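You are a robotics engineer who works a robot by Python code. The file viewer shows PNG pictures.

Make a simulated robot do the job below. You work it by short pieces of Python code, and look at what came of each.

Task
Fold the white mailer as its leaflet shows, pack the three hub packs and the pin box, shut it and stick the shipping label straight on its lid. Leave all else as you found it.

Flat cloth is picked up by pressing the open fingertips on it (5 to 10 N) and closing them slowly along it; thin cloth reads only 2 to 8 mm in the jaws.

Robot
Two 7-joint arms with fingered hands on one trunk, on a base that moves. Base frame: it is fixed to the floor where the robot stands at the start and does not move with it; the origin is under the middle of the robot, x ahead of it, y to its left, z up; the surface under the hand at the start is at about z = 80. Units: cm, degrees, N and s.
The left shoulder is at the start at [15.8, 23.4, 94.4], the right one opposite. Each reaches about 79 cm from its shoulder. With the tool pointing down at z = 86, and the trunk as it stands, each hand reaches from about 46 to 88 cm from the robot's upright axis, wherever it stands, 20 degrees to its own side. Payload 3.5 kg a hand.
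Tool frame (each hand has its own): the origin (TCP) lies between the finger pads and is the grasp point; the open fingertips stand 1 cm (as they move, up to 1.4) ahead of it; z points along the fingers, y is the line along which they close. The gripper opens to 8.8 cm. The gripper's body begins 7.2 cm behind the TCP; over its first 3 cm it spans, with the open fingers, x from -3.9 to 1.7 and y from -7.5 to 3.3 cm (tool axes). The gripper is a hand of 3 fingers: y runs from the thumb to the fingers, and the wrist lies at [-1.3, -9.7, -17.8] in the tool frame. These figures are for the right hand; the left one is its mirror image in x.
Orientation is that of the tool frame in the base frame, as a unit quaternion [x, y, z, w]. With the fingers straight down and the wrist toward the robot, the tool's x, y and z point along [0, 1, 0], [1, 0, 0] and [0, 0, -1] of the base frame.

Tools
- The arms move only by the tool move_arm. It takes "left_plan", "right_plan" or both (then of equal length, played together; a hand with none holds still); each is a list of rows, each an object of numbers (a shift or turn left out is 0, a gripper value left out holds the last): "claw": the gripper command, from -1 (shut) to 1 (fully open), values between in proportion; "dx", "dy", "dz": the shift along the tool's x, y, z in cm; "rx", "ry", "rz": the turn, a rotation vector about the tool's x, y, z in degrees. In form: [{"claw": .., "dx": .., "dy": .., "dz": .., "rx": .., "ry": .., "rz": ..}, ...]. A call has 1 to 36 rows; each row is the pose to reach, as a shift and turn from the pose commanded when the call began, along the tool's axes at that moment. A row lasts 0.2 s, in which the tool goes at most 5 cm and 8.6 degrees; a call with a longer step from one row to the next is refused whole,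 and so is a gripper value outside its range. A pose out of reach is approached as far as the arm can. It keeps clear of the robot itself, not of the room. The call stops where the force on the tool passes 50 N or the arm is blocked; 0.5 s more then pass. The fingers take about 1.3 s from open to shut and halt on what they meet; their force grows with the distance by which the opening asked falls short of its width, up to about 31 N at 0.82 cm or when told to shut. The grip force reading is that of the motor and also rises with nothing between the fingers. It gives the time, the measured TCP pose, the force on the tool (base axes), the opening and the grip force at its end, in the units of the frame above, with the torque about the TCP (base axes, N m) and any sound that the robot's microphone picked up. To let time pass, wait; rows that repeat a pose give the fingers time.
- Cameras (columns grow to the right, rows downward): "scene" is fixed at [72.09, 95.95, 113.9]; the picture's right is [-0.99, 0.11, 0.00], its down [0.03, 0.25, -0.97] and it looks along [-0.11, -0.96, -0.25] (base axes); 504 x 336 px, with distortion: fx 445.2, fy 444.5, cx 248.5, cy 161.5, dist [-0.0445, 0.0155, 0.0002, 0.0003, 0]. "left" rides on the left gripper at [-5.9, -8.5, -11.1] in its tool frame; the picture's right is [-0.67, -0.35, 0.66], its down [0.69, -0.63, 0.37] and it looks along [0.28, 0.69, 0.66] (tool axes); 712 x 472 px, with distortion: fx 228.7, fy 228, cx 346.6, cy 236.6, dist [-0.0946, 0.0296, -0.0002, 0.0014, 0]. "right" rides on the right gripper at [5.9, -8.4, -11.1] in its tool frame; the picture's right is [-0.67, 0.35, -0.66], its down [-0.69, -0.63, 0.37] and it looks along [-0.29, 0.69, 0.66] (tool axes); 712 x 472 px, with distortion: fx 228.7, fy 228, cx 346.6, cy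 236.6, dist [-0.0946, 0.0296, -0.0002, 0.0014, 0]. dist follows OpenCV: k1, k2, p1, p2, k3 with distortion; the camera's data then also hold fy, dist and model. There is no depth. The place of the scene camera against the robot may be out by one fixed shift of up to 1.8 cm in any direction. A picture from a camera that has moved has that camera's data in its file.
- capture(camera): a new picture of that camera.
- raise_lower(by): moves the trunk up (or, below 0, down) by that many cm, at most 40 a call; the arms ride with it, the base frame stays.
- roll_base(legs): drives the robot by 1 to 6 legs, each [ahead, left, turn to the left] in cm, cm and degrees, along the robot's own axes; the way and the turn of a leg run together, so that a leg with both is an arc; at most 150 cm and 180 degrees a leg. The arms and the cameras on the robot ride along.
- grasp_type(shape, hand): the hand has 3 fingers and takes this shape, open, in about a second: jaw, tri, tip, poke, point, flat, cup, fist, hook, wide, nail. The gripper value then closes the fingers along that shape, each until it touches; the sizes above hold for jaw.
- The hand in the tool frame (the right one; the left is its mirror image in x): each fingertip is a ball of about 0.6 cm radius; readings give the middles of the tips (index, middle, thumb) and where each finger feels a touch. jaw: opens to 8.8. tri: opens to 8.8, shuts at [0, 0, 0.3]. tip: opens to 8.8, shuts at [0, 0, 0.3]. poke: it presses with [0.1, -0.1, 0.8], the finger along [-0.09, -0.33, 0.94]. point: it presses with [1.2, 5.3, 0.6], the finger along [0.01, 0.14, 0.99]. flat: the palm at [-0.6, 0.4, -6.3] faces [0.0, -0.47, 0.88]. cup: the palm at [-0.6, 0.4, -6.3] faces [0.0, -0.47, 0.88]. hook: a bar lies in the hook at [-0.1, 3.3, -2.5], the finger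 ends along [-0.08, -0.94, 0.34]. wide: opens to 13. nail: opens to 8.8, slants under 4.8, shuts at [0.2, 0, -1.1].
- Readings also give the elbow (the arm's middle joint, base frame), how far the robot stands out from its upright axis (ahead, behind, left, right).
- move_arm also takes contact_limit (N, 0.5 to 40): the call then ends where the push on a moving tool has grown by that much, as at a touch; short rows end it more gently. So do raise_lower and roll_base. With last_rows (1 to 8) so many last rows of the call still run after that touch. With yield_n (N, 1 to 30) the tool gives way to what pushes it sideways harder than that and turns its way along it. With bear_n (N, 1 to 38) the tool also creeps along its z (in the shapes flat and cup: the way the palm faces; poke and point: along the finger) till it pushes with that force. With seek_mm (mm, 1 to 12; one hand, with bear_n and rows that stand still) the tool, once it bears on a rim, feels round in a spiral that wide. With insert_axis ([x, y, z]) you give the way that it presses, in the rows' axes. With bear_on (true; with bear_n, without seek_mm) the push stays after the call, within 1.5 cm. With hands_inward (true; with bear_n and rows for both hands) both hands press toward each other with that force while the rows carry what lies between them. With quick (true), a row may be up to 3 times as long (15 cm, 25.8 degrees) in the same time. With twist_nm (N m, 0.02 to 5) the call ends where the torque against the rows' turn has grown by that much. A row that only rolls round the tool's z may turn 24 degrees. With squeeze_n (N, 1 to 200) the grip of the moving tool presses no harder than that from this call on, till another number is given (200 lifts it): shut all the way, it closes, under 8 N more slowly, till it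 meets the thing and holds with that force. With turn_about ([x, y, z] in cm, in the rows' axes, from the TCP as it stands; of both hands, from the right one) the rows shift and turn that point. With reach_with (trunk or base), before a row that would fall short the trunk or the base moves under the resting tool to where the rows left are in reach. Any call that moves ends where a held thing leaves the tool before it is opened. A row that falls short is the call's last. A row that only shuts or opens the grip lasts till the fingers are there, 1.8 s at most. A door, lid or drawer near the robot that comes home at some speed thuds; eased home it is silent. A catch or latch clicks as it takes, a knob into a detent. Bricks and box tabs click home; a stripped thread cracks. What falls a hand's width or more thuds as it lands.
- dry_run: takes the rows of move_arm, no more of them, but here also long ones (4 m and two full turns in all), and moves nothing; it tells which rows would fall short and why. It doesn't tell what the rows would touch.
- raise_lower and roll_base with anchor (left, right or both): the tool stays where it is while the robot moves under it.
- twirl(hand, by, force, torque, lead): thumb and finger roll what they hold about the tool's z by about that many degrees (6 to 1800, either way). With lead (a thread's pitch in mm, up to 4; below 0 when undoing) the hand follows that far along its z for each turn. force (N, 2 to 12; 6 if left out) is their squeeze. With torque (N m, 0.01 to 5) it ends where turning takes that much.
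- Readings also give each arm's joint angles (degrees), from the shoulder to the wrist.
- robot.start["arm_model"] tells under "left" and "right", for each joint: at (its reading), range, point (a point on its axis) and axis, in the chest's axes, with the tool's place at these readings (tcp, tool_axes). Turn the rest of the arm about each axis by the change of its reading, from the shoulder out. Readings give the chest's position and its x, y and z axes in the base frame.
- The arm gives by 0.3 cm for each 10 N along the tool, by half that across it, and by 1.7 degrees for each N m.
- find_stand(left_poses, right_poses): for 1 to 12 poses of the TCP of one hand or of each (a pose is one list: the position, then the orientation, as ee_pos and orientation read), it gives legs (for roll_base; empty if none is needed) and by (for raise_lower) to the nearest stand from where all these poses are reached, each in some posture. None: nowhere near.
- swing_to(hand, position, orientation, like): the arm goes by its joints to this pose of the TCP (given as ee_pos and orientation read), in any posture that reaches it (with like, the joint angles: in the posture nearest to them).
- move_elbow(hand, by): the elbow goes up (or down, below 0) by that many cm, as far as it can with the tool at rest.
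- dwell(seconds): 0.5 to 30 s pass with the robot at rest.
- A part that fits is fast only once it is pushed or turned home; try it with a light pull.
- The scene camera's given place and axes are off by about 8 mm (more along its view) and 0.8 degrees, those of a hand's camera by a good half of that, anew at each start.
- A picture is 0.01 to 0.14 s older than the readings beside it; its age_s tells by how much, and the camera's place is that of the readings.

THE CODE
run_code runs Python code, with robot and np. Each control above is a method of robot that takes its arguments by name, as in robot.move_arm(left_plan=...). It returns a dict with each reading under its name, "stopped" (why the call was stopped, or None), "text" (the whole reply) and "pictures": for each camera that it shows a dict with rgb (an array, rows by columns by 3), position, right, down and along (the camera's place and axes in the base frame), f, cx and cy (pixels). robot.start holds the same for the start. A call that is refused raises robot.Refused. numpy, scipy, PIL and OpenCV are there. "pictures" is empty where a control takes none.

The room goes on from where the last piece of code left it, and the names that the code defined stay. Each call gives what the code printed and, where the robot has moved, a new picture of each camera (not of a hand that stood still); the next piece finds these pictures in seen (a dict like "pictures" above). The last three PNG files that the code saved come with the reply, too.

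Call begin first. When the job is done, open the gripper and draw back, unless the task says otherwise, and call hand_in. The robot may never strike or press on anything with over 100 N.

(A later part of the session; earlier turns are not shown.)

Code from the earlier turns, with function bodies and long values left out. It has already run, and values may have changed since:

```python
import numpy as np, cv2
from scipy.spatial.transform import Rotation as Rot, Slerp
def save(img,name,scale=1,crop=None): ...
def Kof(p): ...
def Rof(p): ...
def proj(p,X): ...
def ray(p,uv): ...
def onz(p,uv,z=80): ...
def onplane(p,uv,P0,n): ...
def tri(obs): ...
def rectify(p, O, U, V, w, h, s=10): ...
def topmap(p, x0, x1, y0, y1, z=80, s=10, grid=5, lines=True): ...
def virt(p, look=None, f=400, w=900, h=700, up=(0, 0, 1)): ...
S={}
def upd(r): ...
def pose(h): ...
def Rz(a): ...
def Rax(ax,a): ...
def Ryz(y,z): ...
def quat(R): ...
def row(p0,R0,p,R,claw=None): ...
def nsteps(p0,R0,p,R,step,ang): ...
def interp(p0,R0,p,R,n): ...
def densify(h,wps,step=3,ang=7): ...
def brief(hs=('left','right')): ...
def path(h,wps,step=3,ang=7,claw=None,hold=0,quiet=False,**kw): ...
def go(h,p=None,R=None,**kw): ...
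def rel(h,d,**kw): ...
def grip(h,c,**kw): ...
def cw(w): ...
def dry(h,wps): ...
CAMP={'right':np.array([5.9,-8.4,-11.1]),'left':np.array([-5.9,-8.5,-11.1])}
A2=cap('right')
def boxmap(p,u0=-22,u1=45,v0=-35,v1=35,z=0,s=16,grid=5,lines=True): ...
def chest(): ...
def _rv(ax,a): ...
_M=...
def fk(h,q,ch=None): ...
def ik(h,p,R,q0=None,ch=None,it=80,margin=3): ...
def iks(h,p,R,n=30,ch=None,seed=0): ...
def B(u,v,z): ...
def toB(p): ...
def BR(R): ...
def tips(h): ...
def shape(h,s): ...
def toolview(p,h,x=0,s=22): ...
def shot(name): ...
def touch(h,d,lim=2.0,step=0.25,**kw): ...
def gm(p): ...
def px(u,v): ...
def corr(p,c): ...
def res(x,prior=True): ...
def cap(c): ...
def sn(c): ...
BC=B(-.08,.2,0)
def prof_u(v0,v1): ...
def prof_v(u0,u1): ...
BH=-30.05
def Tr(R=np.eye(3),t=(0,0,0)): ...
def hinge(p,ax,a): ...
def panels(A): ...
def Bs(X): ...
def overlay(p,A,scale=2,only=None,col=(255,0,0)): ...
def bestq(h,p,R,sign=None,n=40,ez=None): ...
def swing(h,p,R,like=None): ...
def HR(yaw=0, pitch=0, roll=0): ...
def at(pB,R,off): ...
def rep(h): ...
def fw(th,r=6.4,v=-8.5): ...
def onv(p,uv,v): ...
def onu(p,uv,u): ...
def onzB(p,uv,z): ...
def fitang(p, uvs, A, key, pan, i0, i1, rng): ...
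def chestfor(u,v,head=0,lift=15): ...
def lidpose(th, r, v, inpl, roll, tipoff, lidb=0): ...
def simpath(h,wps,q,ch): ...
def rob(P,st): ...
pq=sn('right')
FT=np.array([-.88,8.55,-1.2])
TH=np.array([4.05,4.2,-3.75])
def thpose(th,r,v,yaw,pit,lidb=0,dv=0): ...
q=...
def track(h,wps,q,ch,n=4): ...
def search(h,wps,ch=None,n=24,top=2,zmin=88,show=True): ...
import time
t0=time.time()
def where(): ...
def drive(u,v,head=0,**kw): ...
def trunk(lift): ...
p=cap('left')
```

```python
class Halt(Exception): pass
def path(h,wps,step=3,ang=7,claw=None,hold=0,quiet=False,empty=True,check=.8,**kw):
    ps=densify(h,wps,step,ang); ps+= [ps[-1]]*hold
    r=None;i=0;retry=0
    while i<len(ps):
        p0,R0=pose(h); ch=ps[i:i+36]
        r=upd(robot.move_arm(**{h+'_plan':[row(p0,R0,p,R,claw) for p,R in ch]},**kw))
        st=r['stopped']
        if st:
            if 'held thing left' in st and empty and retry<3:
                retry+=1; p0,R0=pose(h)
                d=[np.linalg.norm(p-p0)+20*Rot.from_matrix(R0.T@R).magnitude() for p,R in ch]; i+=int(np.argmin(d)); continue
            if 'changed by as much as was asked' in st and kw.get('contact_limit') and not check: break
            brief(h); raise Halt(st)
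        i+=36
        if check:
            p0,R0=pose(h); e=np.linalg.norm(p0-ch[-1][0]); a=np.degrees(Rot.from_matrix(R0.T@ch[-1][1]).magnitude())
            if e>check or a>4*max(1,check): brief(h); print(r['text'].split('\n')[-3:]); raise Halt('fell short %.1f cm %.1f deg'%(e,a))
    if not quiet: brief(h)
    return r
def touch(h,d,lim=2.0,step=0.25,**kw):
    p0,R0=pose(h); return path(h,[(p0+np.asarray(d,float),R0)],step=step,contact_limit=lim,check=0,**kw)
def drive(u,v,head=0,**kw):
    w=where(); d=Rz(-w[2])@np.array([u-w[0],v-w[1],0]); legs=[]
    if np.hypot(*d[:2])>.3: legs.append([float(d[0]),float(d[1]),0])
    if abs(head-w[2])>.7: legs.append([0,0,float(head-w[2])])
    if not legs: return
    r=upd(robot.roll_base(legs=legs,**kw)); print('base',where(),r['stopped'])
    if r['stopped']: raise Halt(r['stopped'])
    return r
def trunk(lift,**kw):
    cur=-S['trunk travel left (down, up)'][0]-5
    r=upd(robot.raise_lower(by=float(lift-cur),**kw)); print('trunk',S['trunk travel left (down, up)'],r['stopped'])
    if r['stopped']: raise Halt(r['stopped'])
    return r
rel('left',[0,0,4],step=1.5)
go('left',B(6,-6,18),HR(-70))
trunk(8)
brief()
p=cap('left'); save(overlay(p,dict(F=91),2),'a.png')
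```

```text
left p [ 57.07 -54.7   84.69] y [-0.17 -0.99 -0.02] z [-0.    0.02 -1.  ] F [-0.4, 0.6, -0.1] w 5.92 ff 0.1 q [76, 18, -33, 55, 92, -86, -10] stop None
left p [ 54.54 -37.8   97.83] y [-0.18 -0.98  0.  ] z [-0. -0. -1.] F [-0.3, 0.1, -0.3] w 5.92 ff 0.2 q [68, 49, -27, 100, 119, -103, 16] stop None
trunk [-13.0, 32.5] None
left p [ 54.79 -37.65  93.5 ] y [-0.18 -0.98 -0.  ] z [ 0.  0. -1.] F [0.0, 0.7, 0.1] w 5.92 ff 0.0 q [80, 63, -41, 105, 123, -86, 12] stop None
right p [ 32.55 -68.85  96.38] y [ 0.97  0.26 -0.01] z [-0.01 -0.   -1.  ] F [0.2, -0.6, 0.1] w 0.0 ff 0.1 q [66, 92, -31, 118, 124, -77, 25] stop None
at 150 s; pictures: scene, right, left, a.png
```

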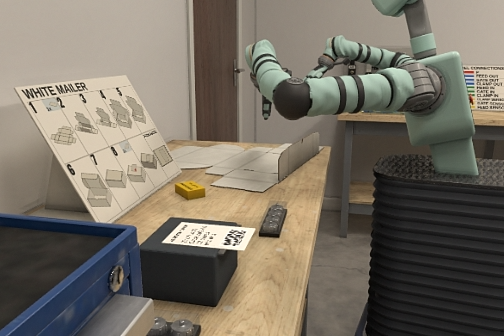

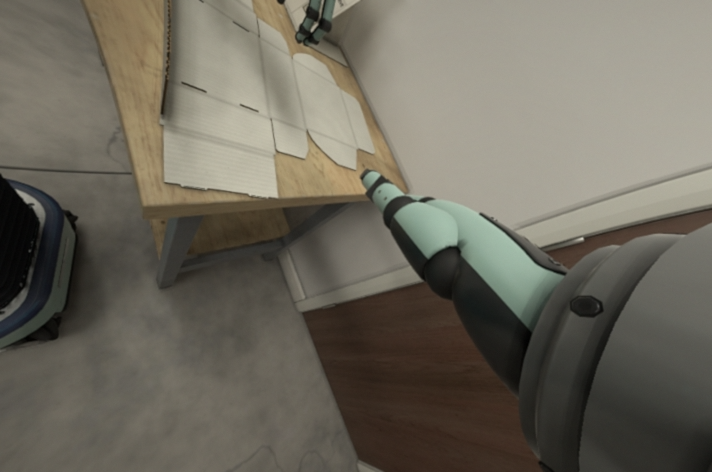

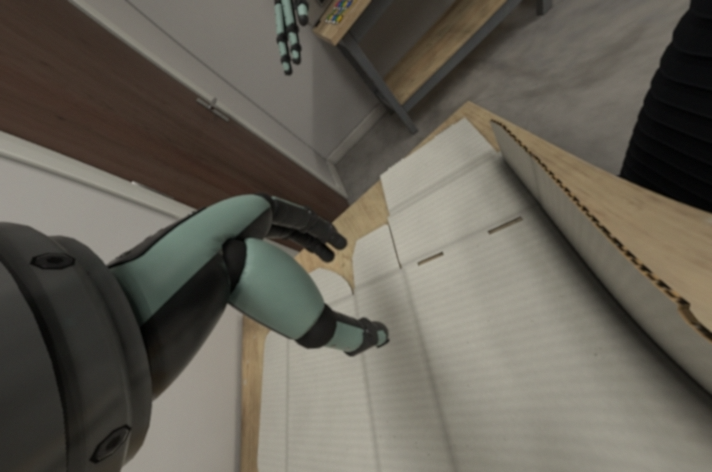

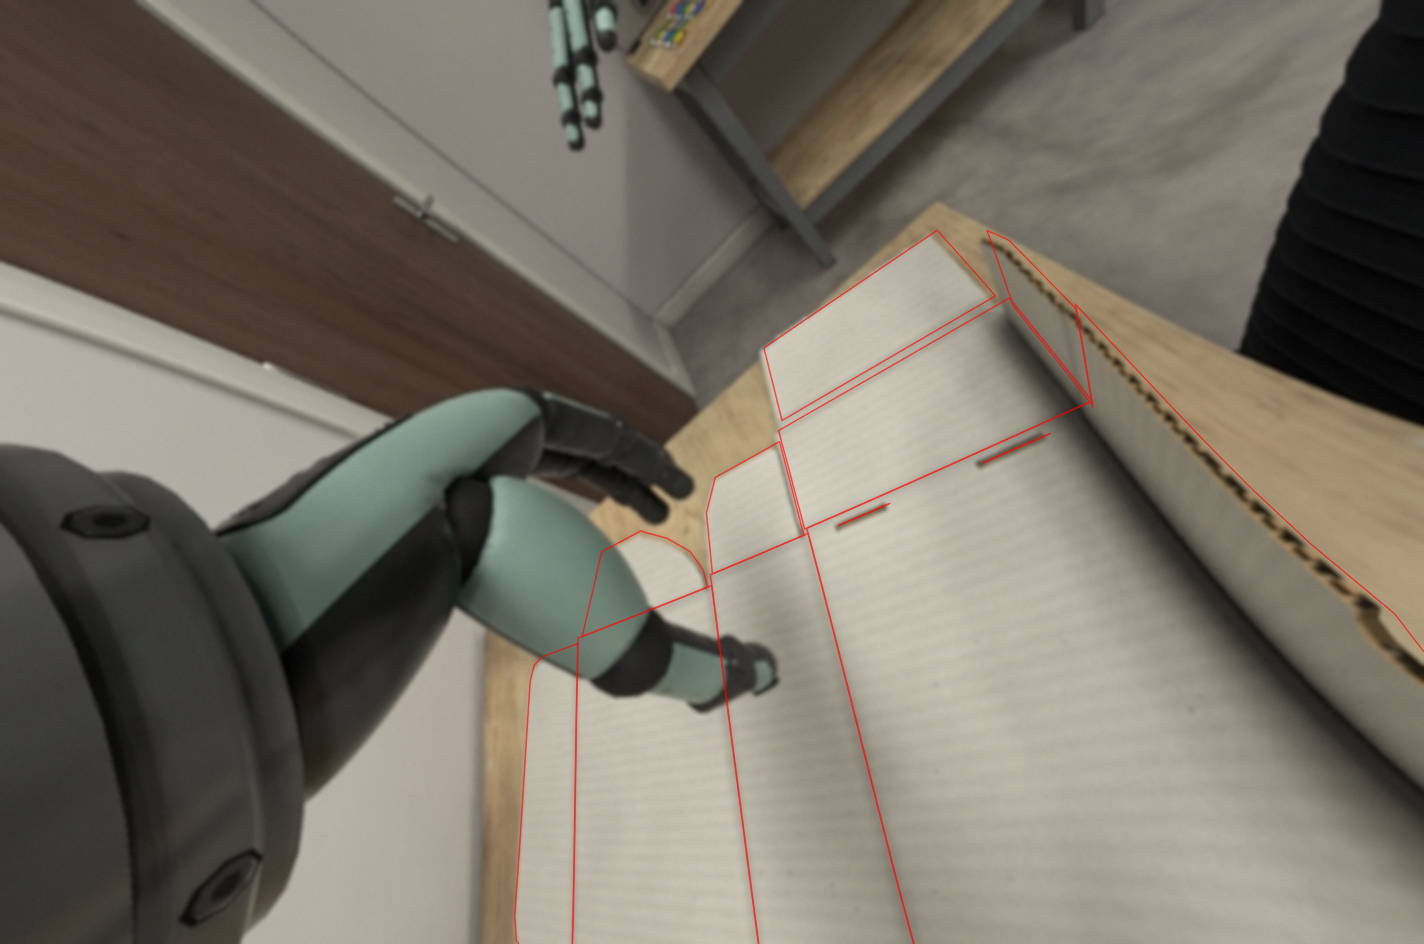

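```python
grip('left',cw(7))
RL=HR(-65)
go('left',B(6,1,3),RL)
touch('left',[0,0,-2.5],2.5); rep('left')
p0,R0=pose('left')
n=20
rows=[row(p0,R0,p0,R0)]*3+[row(p0,R0,p0+Rz(BH)@np.array([0,-14*i/n,0]),R0) for i in range(1,n+1)]
r=upd(robot.move_arm(left_plan=rows,bear_n=6)); brief('left'); rep('left')
rel('left',[0,0,8],step=2)
p=cap('left'); pr=cap('right')
save(boxmap(p,v0=-48,v1=22,z=.22),'a.png')
```

```text
left p [ 54.93 -37.85  93.38] y [-0.18 -0.98 -0.  ] z [-0.  0. -1.] F [0.1, -0.5, 0.5] w 6.97 ff 0.1 q [80, 63, -41, 105, 123, -87, 12] stop None
left p [ 58.07 -31.69  83.  ] y [-0.08 -1.    0.01] z [-0.   -0.01 -1.  ] F [-0.2, 0.4, -0.9] w 6.97 ff 0.1 q [59, 68, -37, 107, 112, -74, 0] stop None
left p [ 58.18 -31.8   81.25] y [-0.08 -1.    0.01] z [-0.   -0.01 -1.  ] F [-0.8, -0.5, 1.0] w 6.97 ff 0.0 q [58, 67, -37, 106, 110, -72, -2] stop stopped in row 9 (left hand): the force on the tool changed by as much as was asked; the commanded pose now lies on the row's line, as far along as the tool got
left tips(B) [[7.23, -2.86, 0.99], [8.53, -2.32, 0.94], [4.19, 4.82, 0.86]] F(B) [-0.4 -0.8  1. ] touch ['left_touch: [-, [0.77, 4.25, 1.02], -]']
left p [ 51.16 -43.91  81.09] y [-0.08 -1.    0.02] z [-0.   -0.02 -1.  ] F [0.2, 1.0, 6.5] w 6.92 ff 0.1 q [70, 49, -49, 106, 94, -74, 20] stop None
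left tips(B) [[7.23, -16.86, 0.86], [8.56, -16.44, 0.88], [4.11, -9.2, 0.82]] F(B) [-0.3  1.   6.5] touch ['left_touch: [-, [1.05, 4.32, 0.95], -]']
left p [ 51.12 -44.18  88.93] y [-0.08 -1.    0.01] z [-0.   -0.01 -1.  ] F [0.3, -0.1, -0.6] w 6.82 ff 0.0 q [80, 53, -47, 107, 105, -81, 26] stop None
at 161 s; pictures: scene, left, a.png
```

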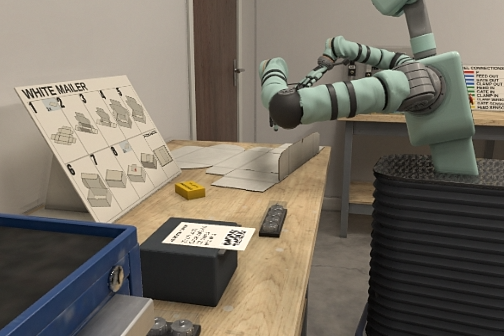

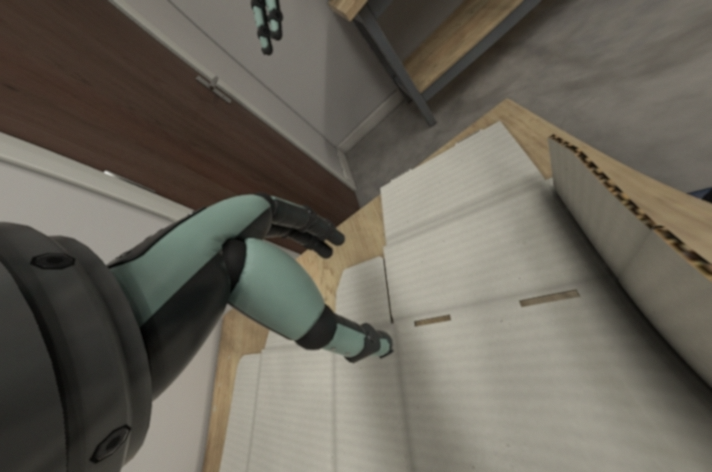

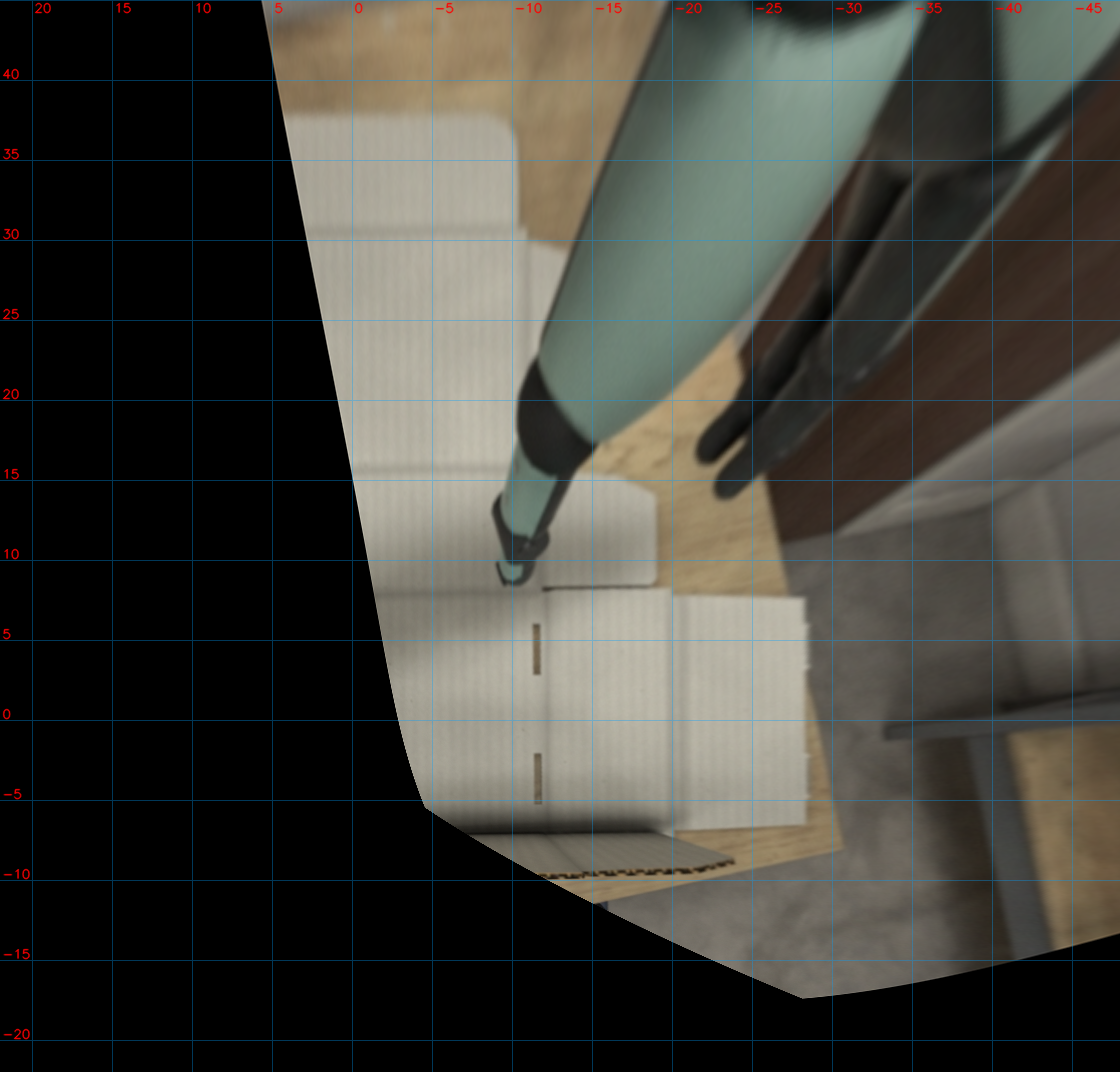

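```python
TAB0=BC.copy();TABH=BH      # fixed reference frame of the first blank position
def G(u,v,z): return TAB0+Rz(TABH)@np.array([u,v,z],float)
def toG(p): return (np.asarray(p,float)-TAB0)@Rz(TABH)
def shiftB(du,dv,dh=0):
    global BC,BH
    BC=B(du,dv,0);BH+=dh
shiftB(.38,-.3,.2)
path('left',[(B(5,0,16),HR(-65)),(B(0,24,22),HR(-65))],step=3)
shape('right','jaw'); grip('right',cw(4))
print(dry('right',[(B(-7.3,-15,18),HR(0)),(B(-7.3,3.5,12),HR(0)),(B(-7.3,3.5,5),HR(0)),(B(-7.3,-10.5,5),HR(0))]))
p=cap('left'); save(overlay(p,dict(F=92),2),'a.png')
```

```text
left p [ 64.51  -9.16 102.04] y [-0.08 -1.   -0.  ] z [-0.  0. -1.] F [0.1, 0.5, -0.6] w 6.82 ff 0.1 q [49, 101, -14, 86, 164, -104, -20] stop None
right p [ 32.47 -68.97  96.13] y [ 0.97  0.26 -0.02] z [-0.02 -0.   -1.  ] F [-0.7, 0.0, -0.3] w 4.0 ff 0.0 q [66, 92, -31, 118, 124, -76, 24] stop None
every row is in reach
right fingertips at the last pose, as now bent (base frame): [[43.6, -36.4, 85.0], [42.9, -37.6, 85.0], [38.7, -34.2, 85.1]]
at 168 s; pictures: scene, right, left, a.png
```

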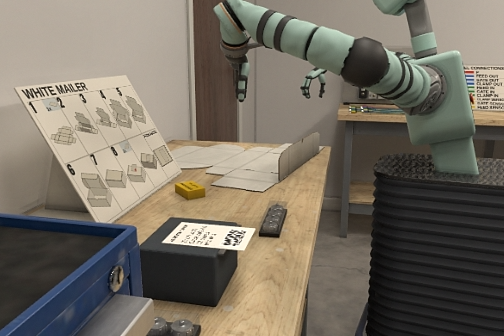

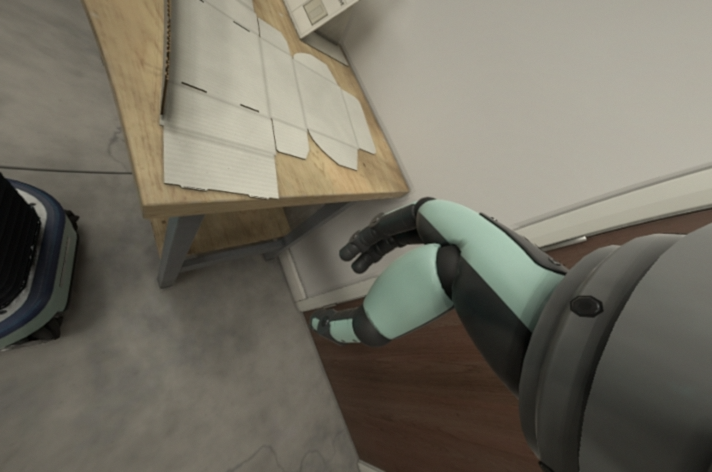

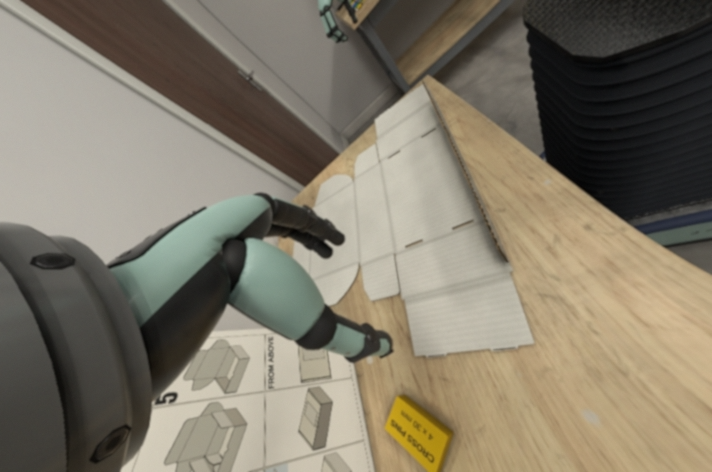

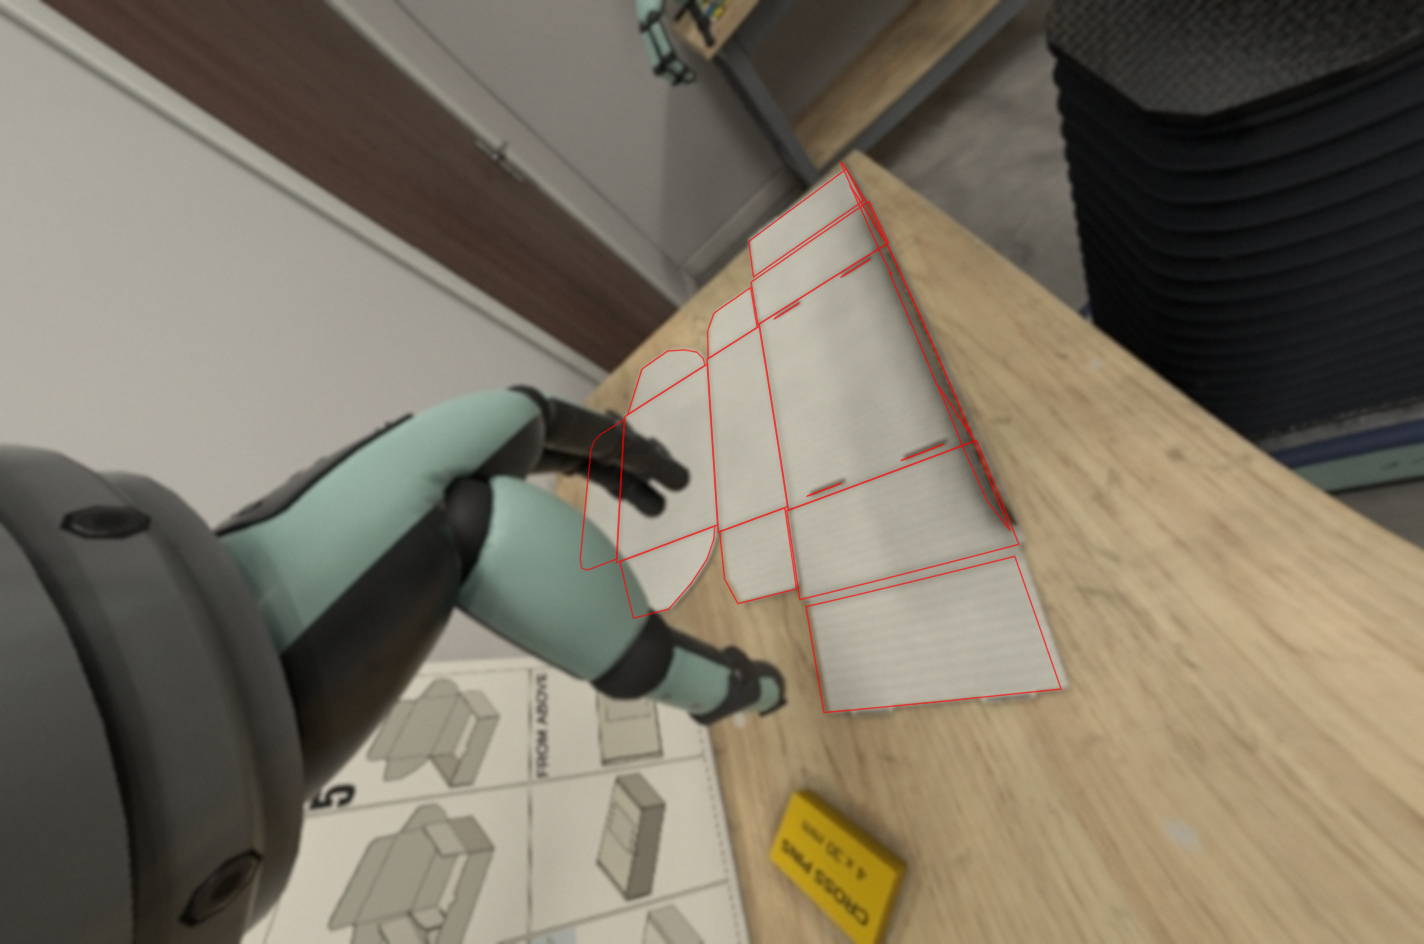

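```python
path('right',[(B(-7.4,-15,18),HR(0)),(B(-7.4,3.5,12),HR(0))],step=3)
go('right',B(-7.4,3.5,5.2),HR(0),step=1.5,contact_limit=6)
grip('right',-1,squeeze_n=14); rep('right')
p0,R0=pose('right')
go('right',p0+Rz(BH)@np.array([0,-14,0.1]),R0,step=.8,hold=2,empty=False); rep('right')
p=cap('left'); save(boxmap(p,v0=-48,v1=22,z=.22),'a.png')
```

```text
right p [ 47.84 -23.38  92.35] y [ 0.87 -0.5  -0.  ] z [-0.  0. -1.] F [0.2, -0.7, 0.9] w 4.0 ff 0.1 q [116, -2, -66, 84, 107, -136, 154] stop None
right p [ 48.02 -23.29  85.15] y [ 0.87 -0.5  -0.  ] z [-0.  0. -1.] F [-0.2, -0.2, -0.6] w 4.0 ff 0.1 q [114, -3, -78, 84, 98, -120, 150] stop None
right p [ 48.02 -23.29  85.13] y [ 0.87 -0.5  -0.  ] z [-0.  0. -1.] F [0.3, 0.1, 0.5] w 0.13 ff 13.6 q [114, -3, -78, 84, 98, -120, 150] stop None
right tips(B) [[-7.18, 4.15, 4.8], [-7.14, 2.65, 4.81], [-8.21, 3.67, 4.94]] F(B) [0.2 0.2 0.5] touch ['right_touch: [[0.59, 0.0, 0.31], [-0.93, 0.08, 0.36], [0.06, -0.24, 0.22]]']
right p [ 41.03 -35.53  85.37] y [ 0.87 -0.49 -0.  ] z [-0.    0.01 -1.  ] F [0.6, 0.7, -0.7] w 0.03 ff 14.0 q [112, 23, -82, 118, 101, -121, 161] stop None
right tips(B) [[-7.19, -10.19, 5.13], [-6.98, -11.55, 5.13], [-8.27, -10.67, 5.27]] F(B) [ 0.2  0.9 -0.7] touch ['right_touch: [[0.15, -0.15, 0.3], [-1.13, 0.19, 0.36], [-0.12, -0.38, 0.21]]']
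at 184 s; pictures: scene, right, a.png
```

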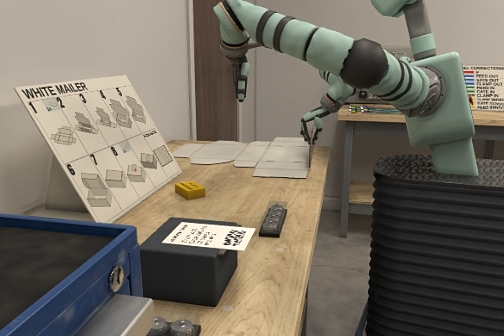

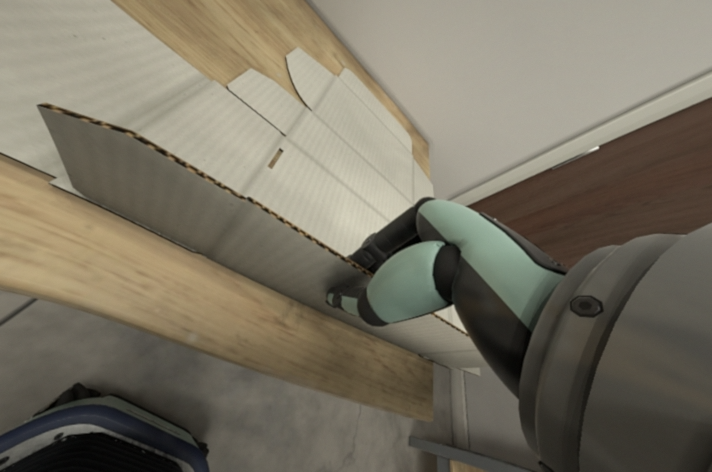

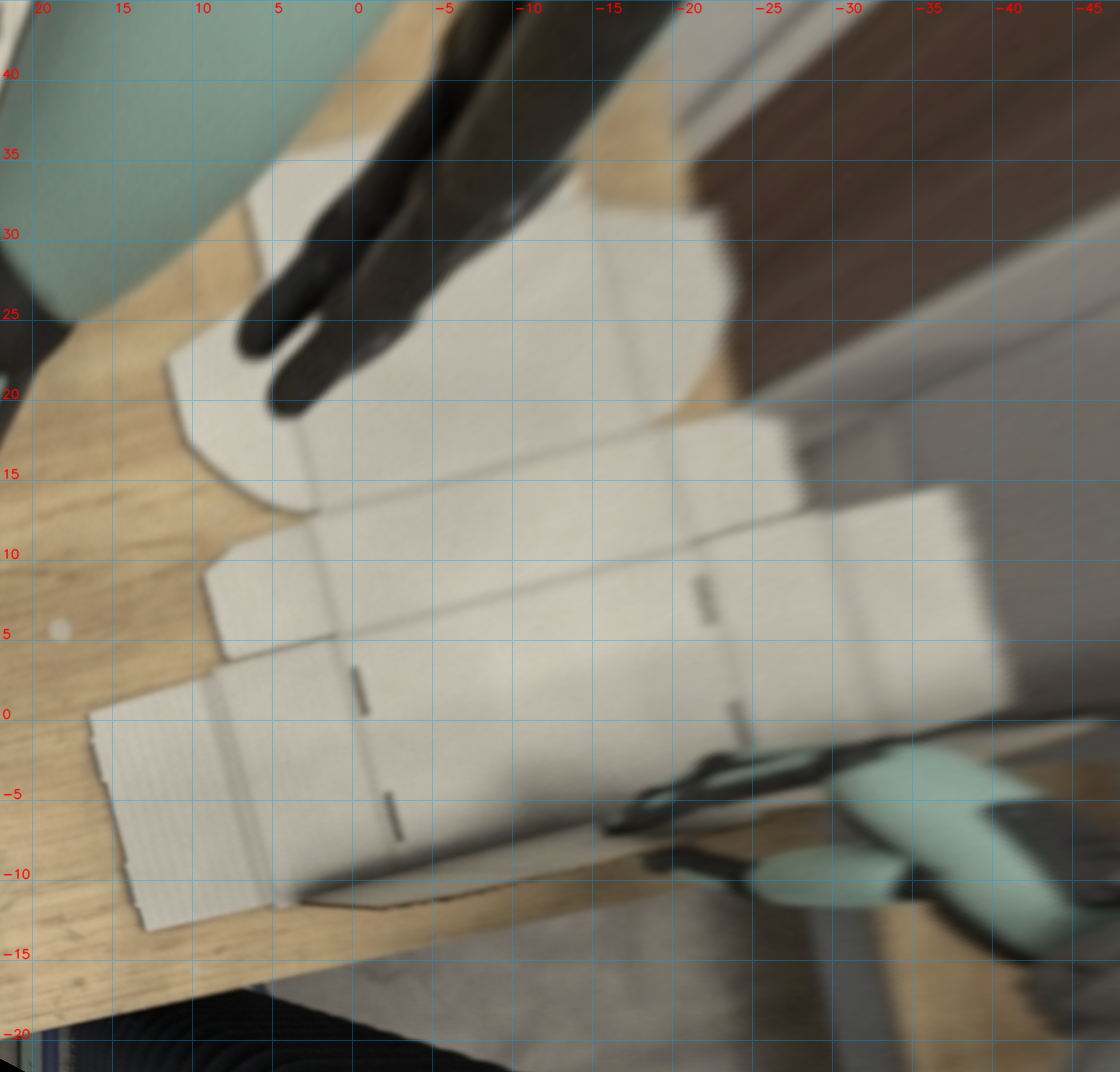

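```python
from scipy.ndimage import map_coordinates
from scipy.optimize import minimize
def locate(ps,rng=(1.2,1.2,4),apply=True,which=None):
    if isinstance(ps,dict): ps=[ps]
    s=20;maps=[]
    for p in ps:
        im=boxmap(p,-14,14,-18,18,z=.12,s=s,grid=0)[...,2].astype(np.float32); bad=im<3
        l=np.log(im+10); d=cv2.GaussianBlur(l,(0,0),12)-cv2.GaussianBlur(l,(0,0),2.5); d[cv2.dilate(bad.astype(np.uint8),np.ones((41,41)))>0]=0; maps.append(d)
    slots=[(a,b) for a in(1,-1) for b in(1,-1)] if which is None else which
    t=np.linspace(2.75,5.4,10)
    def sc(x,each=False):
        c,sn_=np.cos(np.radians(x[2])),np.sin(np.radians(x[2]));out=[]
        def val(m,u,v): 
            U=x[0]+c*u-sn_*v;V=x[1]+sn_*u+c*v
            return map_coordinates(m,[(14-U)*s,(18-V)*s],order=1)
        for m in maps:
            for a,b in slots:
                v=np.full(10,b*11.15)
                k=(val(m,a*t,v)-np.maximum(val(m,a*t,v+.55),val(m,a*t,v-.55))).mean()
                e=val(m,a*np.array([2.15,1.8,6.0,6.3]),v[:4]).mean()
                out.append(k-.5*np.clip(e,0,max(k,0)))
        out=np.array(out)
        return out if each else -np.sqrt(np.clip(out,0,.6)+.02).sum()
    g=[(a,b,c) for a in np.arange(-rng[0],rng[0]+.01,.4) for b in np.arange(-rng[1],rng[1]+.01,.2) for c in np.arange(-rng[2],rng[2]+.01,1.)]
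    x=np.array(min(g,key=sc)); x=minimize(sc,x,method='Nelder-Mead',options=dict(initial_simplex=np.vstack([x,x+np.diag([.2,.1,.5])]))).x
    print('locate',x.round(2),sc(x,True).round(2))
    if apply: shiftB(*x); print(' box in G',toG(BC).round(2),round(BH-TABH,2))
    return x
shiftB(.75,-12.35,14.8); locate(p)
p0,R0=pose('right'); Rn=Rz(11)@R0
grip('right',-1,squeeze_n=28); 
go('right',p0,Rn,ang=3,empty=False)
go('right',p0+Rz(BH)@np.array([0.8,-6,0]),Rz(-3)@Rn,step=.5,hold=2,empty=False); rep('right')
p=cap('left'); shiftB(.8,-6); save(boxmap(p,v0=-35,v1=35,z=.22),'a.png')
```

```text
locate [ 0.03 -0.08  0.43] [0.2  0.05 0.23 0.04]
 box in G [  1.23 -12.72   0.  ] 15.43
right p [ 41.04 -35.54  85.38] y [ 0.87 -0.49 -0.  ] z [-0.  0. -1.] F [0.4, -0.1, 0.7] w 0.03 ff 27.5 q [112, 23, -82, 118, 101, -121, 161] stop None
right p [ 41.13 -35.54  85.15] y [ 0.95 -0.32 -0.  ] z [-0.  0. -1.] F [-0.8, 0.5, -0.1] w 0.03 ff 27.7 q [106, 25, -78, 121, 93, -119, 147] stop None
right p [ 40.32 -41.42  85.41] y [ 0.93 -0.36 -0.01] z [-0.    0.01 -1.  ] F [0.2, 0.9, -0.3] w 0.03 ff 28.1 q [102, 36, -77, 127, 92, -118, 144] stop None
right tips(B) [[-6.38, -1.39, 5.06], [-6.5, -3.02, 5.1], [-7.38, -1.79, 5.15]] F(B) [-0.   0.9 -0.3] touch ['right_touch: [[0.51, -0.06, 0.26], [-1.14, 0.02, 0.25], [-0.03, -0.33, 0.13]]']
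at 189 s; pictures: scene, right, a.png
```

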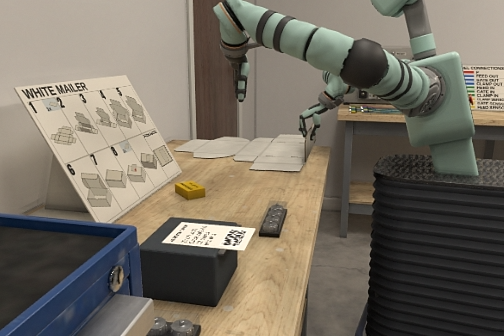

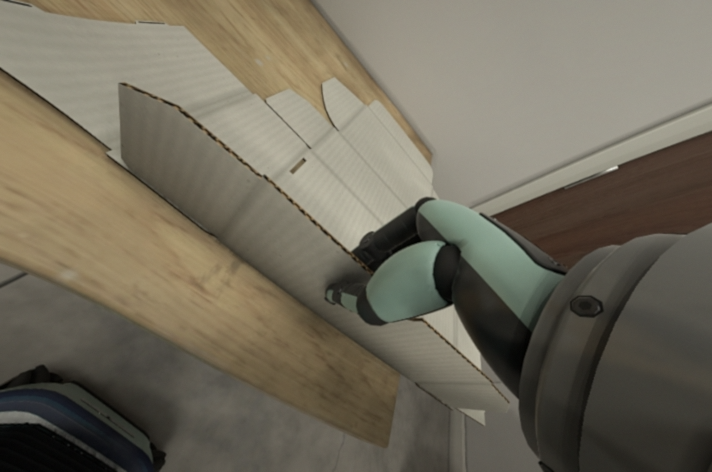

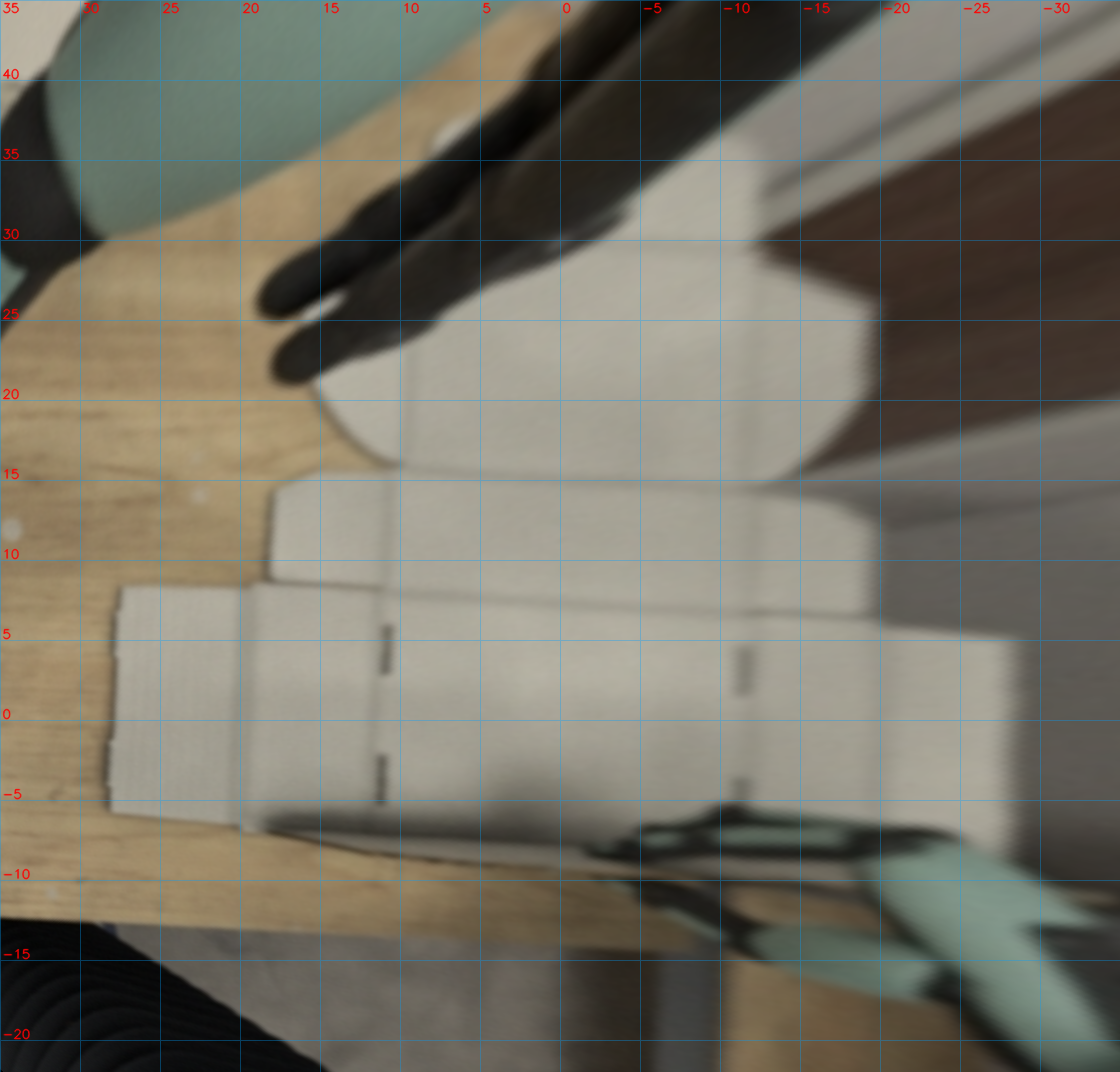

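```python
shiftB(-.2,-.1,-3.2); locate(p)
grip('right',cw(4),squeeze_n=200)
rel('right',[0,0,8],step=1.5)
go('right',B(-2,-12,20),HR(20),step=3)
go('left',B(-3,28,20),HR(-75),step=3)
print(where())
w=where()
drive(w[0],w[1],0); print(toB(pose('left')[0]),toB(pose('right')[0]))
drive(-47.5,-5,0); print(toB(pose('left')[0]),toB(pose('right')[0]))
p=cap('left');pr=cap('right'); locate([p,pr]); save(overlay(p,dict(F=92),2),'a.png');save(overlay(pr,dict(F=92),2),'b.png')
```

```text
locate [-0.13 -0.14  0.13] [0.15 0.03 0.23 0.01]
 box in G [  3.34 -18.6    0.  ] 12.36
right p [ 40.31 -41.43  85.42] y [ 0.93 -0.37 -0.01] z [-0.    0.01 -1.  ] F [0.1, 0.4, -0.2] w 4.01 ff 0.0 q [102, 36, -77, 127, 93, -118, 144] stop None
right p [ 40.35 -41.43  93.61] y [ 0.93 -0.37 -0.01] z [-0.01  0.01 -1.  ] F [-0.2, -0.3, 0.6] w 4.03 ff 0.1 q [113, 40, -70, 126, 107, -119, 142] stop None
right p [ 40.68 -58.26  99.98] y [1.   0.04 0.  ] z [ 0. -0. -1.] F [0.5, 0.6, 0.3] w 4.03 ff 0.1 q [88, 65, -39, 119, 110, -103, 72] stop None
left p [ 51.56 -19.95  99.97] y [-0.05 -1.   -0.  ] z [ 0.01  0.   -1.  ] F [-0.1, -0.6, 0.4] w 6.82 ff 0.1 q [42, 112, -8, 122, 153, -71, -9] stop None
[-49.96  10.47 -12.11]
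base [-49.77  10.45   0.19] None
[-7.79715969 37.33843048 19.98      ] [ 1.64635235 -1.39328625 20.03      ]
base [-47.18  -5.13   0.39] None
[-5.61364893 21.70274115 20.04      ] [  4.17892293 -16.93865811  20.08      ]
locate [ 0.11  0.16 -0.71] [ 0.1  -0.08  0.11 -0.09  0.3   0.95  0.38  0.79]
 box in G [  3.41 -18.42   0.  ] 11.65
at 200 s; pictures: scene, right, left, a.png, b.png
```

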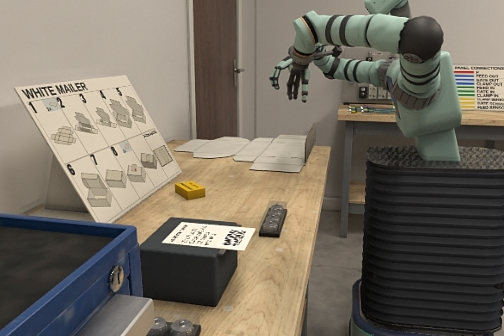

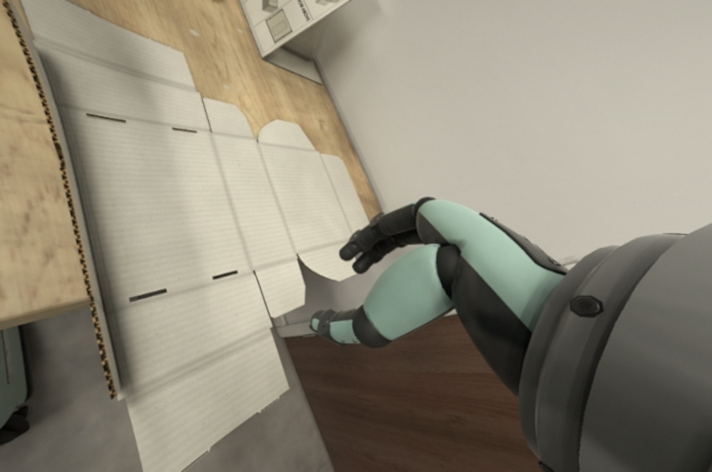

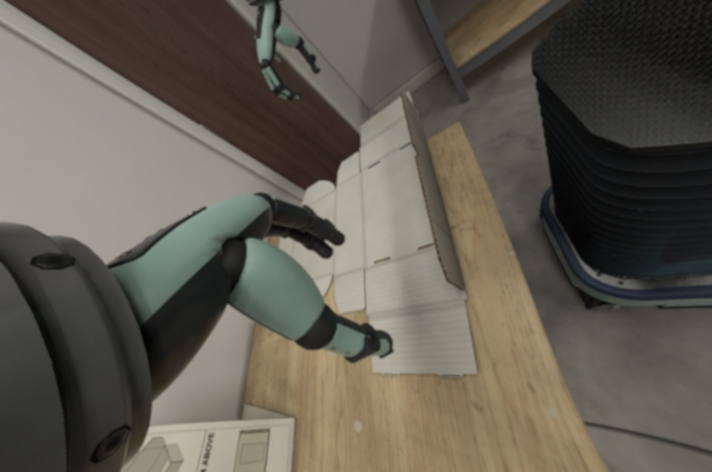

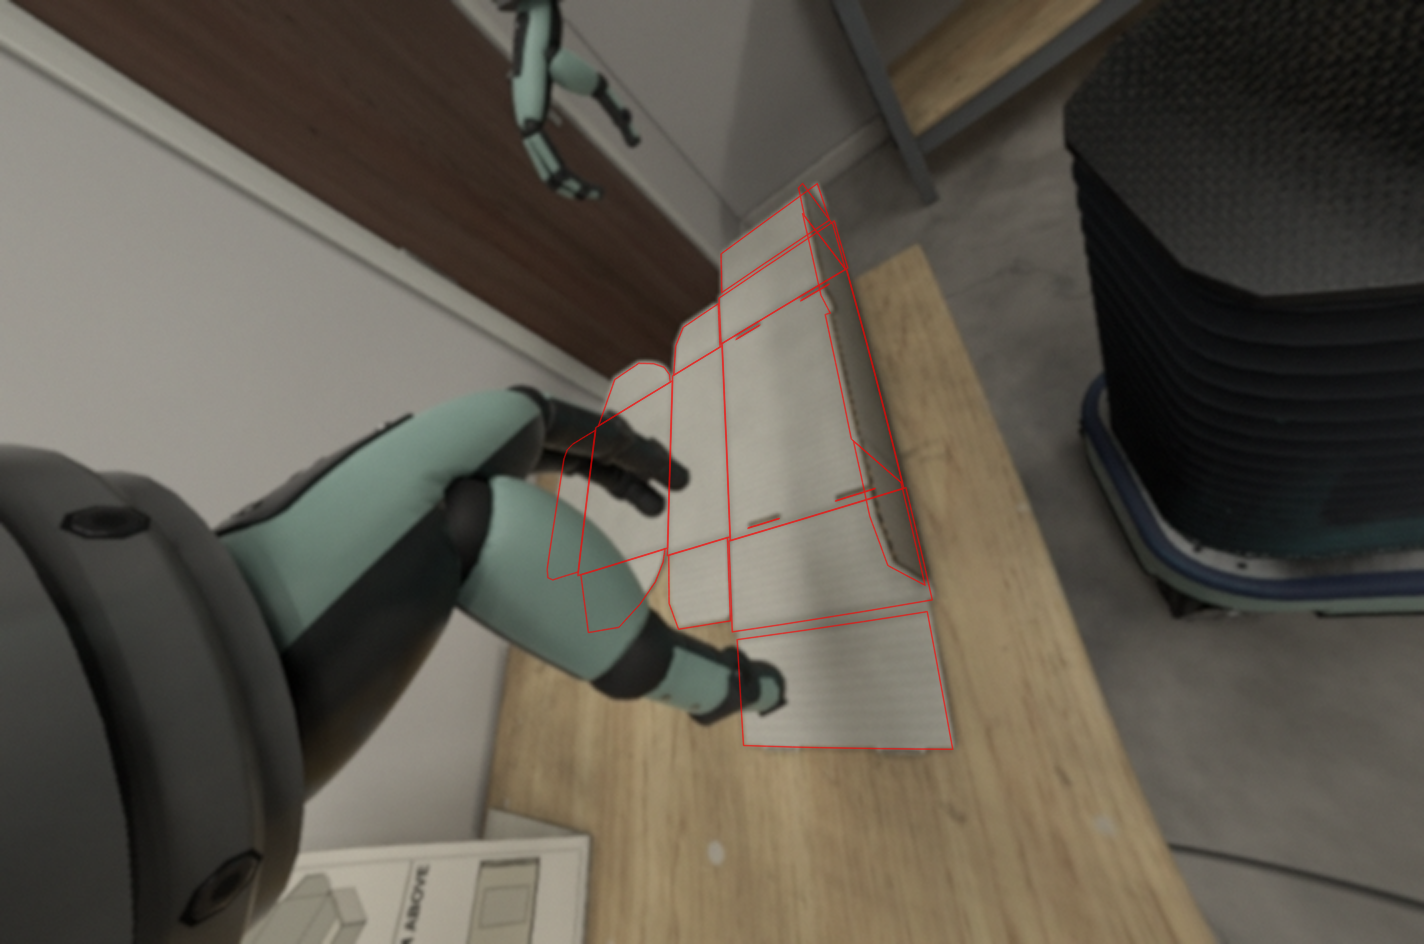

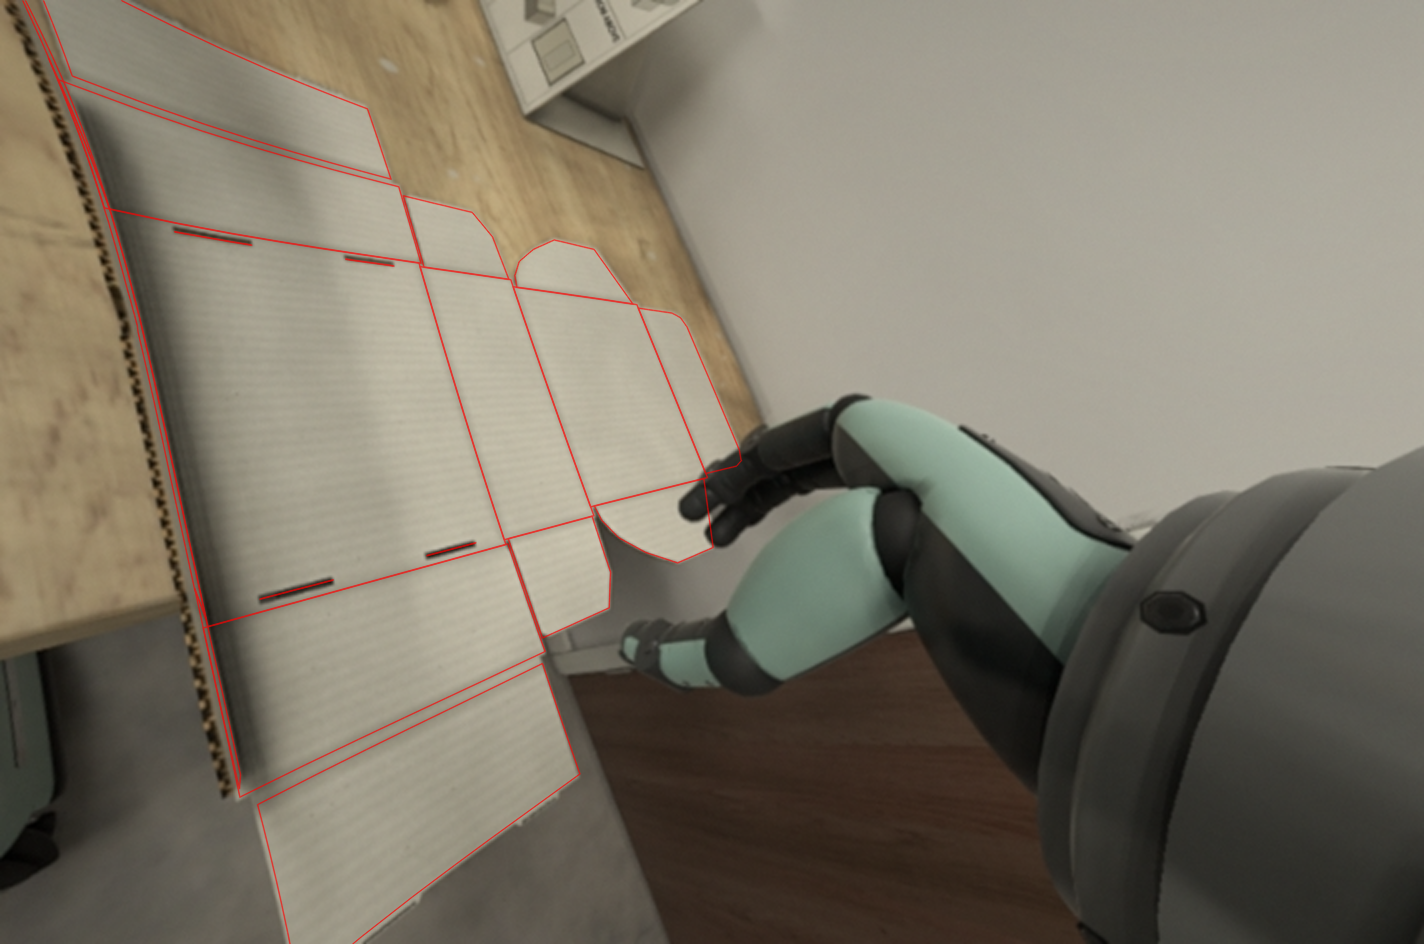

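```python
print('edge',onzB(pr,(5,322),0),onzB(pr,(85,302),0),'corner',toB(G(-8.4,-31,0)))
def lidpt(th,r,v,off=.8,lidb=0):
    t=np.radians(th);t2=np.radians(th+lidb)
    return np.array([7.6,v,.12])+min(r,7.73)*np.array([np.cos(t),0,np.sin(t)])+max(r-7.73,0)*np.array([np.cos(t2),0,np.sin(t2)])+off*np.array([np.sin(t2),0,-np.cos(t2)])
W0=at((22,-24,-2.5),HR(78,36,-8),FT)
W1=[at((23,-11.3,-2.2),HR(78,36,-10),FT),at(lidpt(12,15.6,-11.3),HR(80,36,-22),FT),at(lidpt(26,15.6,-11.3),HR(82,36,-36),FT),at(lidpt(28,15.6,-5),HR(84,36,-36),FT)]
W2=[at(lidpt(a,10.3,-9),HR(y,pt,ro),TH) for a,y,pt,ro in[(35,85,35,-25),(50,85,33,-15),(70,85,30,-5),(90,85,25,0),(127,85,15,0)]]
res_=search('right',[W0]+W1+W2,n=30)
for p_,R_ in W1+W2: print('thumb',toB(p_+R_@TH).round(1),'tip',toB(p_+R_@FT).round(1),'cam',toB(p_+R_@CAMP['right']).round(1),'wrist',toB(p_+R_@[-1.3,-9.7,-17.8]).round(1))
```

```text
edge [-12.09245545 -10.37258504   0.        ] [ -8.55231896 -10.33848029   0.        ] corner [-14.10974835  -9.92950378   0.        ]
thumb [ 17.3 -15.2  -3.5] tip [ 23.  -11.3  -2.2] cam [ 12.7 -29.1  -5.3] wrist [ 17.8 -35.3   0.5]
thumb [ 17.8 -15.5   0.3] tip [ 23.  -11.3   2.6] cam [ 14.2 -29.6  -1.8] wrist [ 18.2 -35.3   5.2]
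thumb [ 17.6 -15.8   2.9] tip [ 22.  -11.3   6.2] cam [ 15.  -30.    0.7] wrist [ 17.3 -35.4   8.7]
thumb [17.5 -9.6  3.4] tip [21.7 -5.   6.7] cam [ 15.4 -24.    1.2] wrist [ 17.9 -29.3   9.2]
thumb [16.5 -9.   5.4] tip [21.2 -4.4  7.8] cam [ 14.1 -23.4   3.5] wrist [ 18.1 -28.7  10.8]
thumb [14.8 -9.   7.5] tip [20.  -4.4  9. ] cam [ 12.  -23.4   6.3] wrist [ 17.2 -28.6  12.9]
thumb [11.9 -9.   9.5] tip [17.2 -4.4  9.9] cam [  8.8 -23.4   9.4] wrist [ 15.1 -28.4  15.2]
thumb [ 8.4 -9.  10.4] tip [13.7 -4.4  9.9] cam [  5.3 -23.3  11.8] wrist [ 12.1 -27.9  17.3]
thumb [ 2.  -9.   8.8] tip [ 7.4 -4.6  7.5] cam [ -1.  -22.9  12.7] wrist [  5.9 -26.5  18.8]
at 200 s; pictures: none, as the robot has not moved
```

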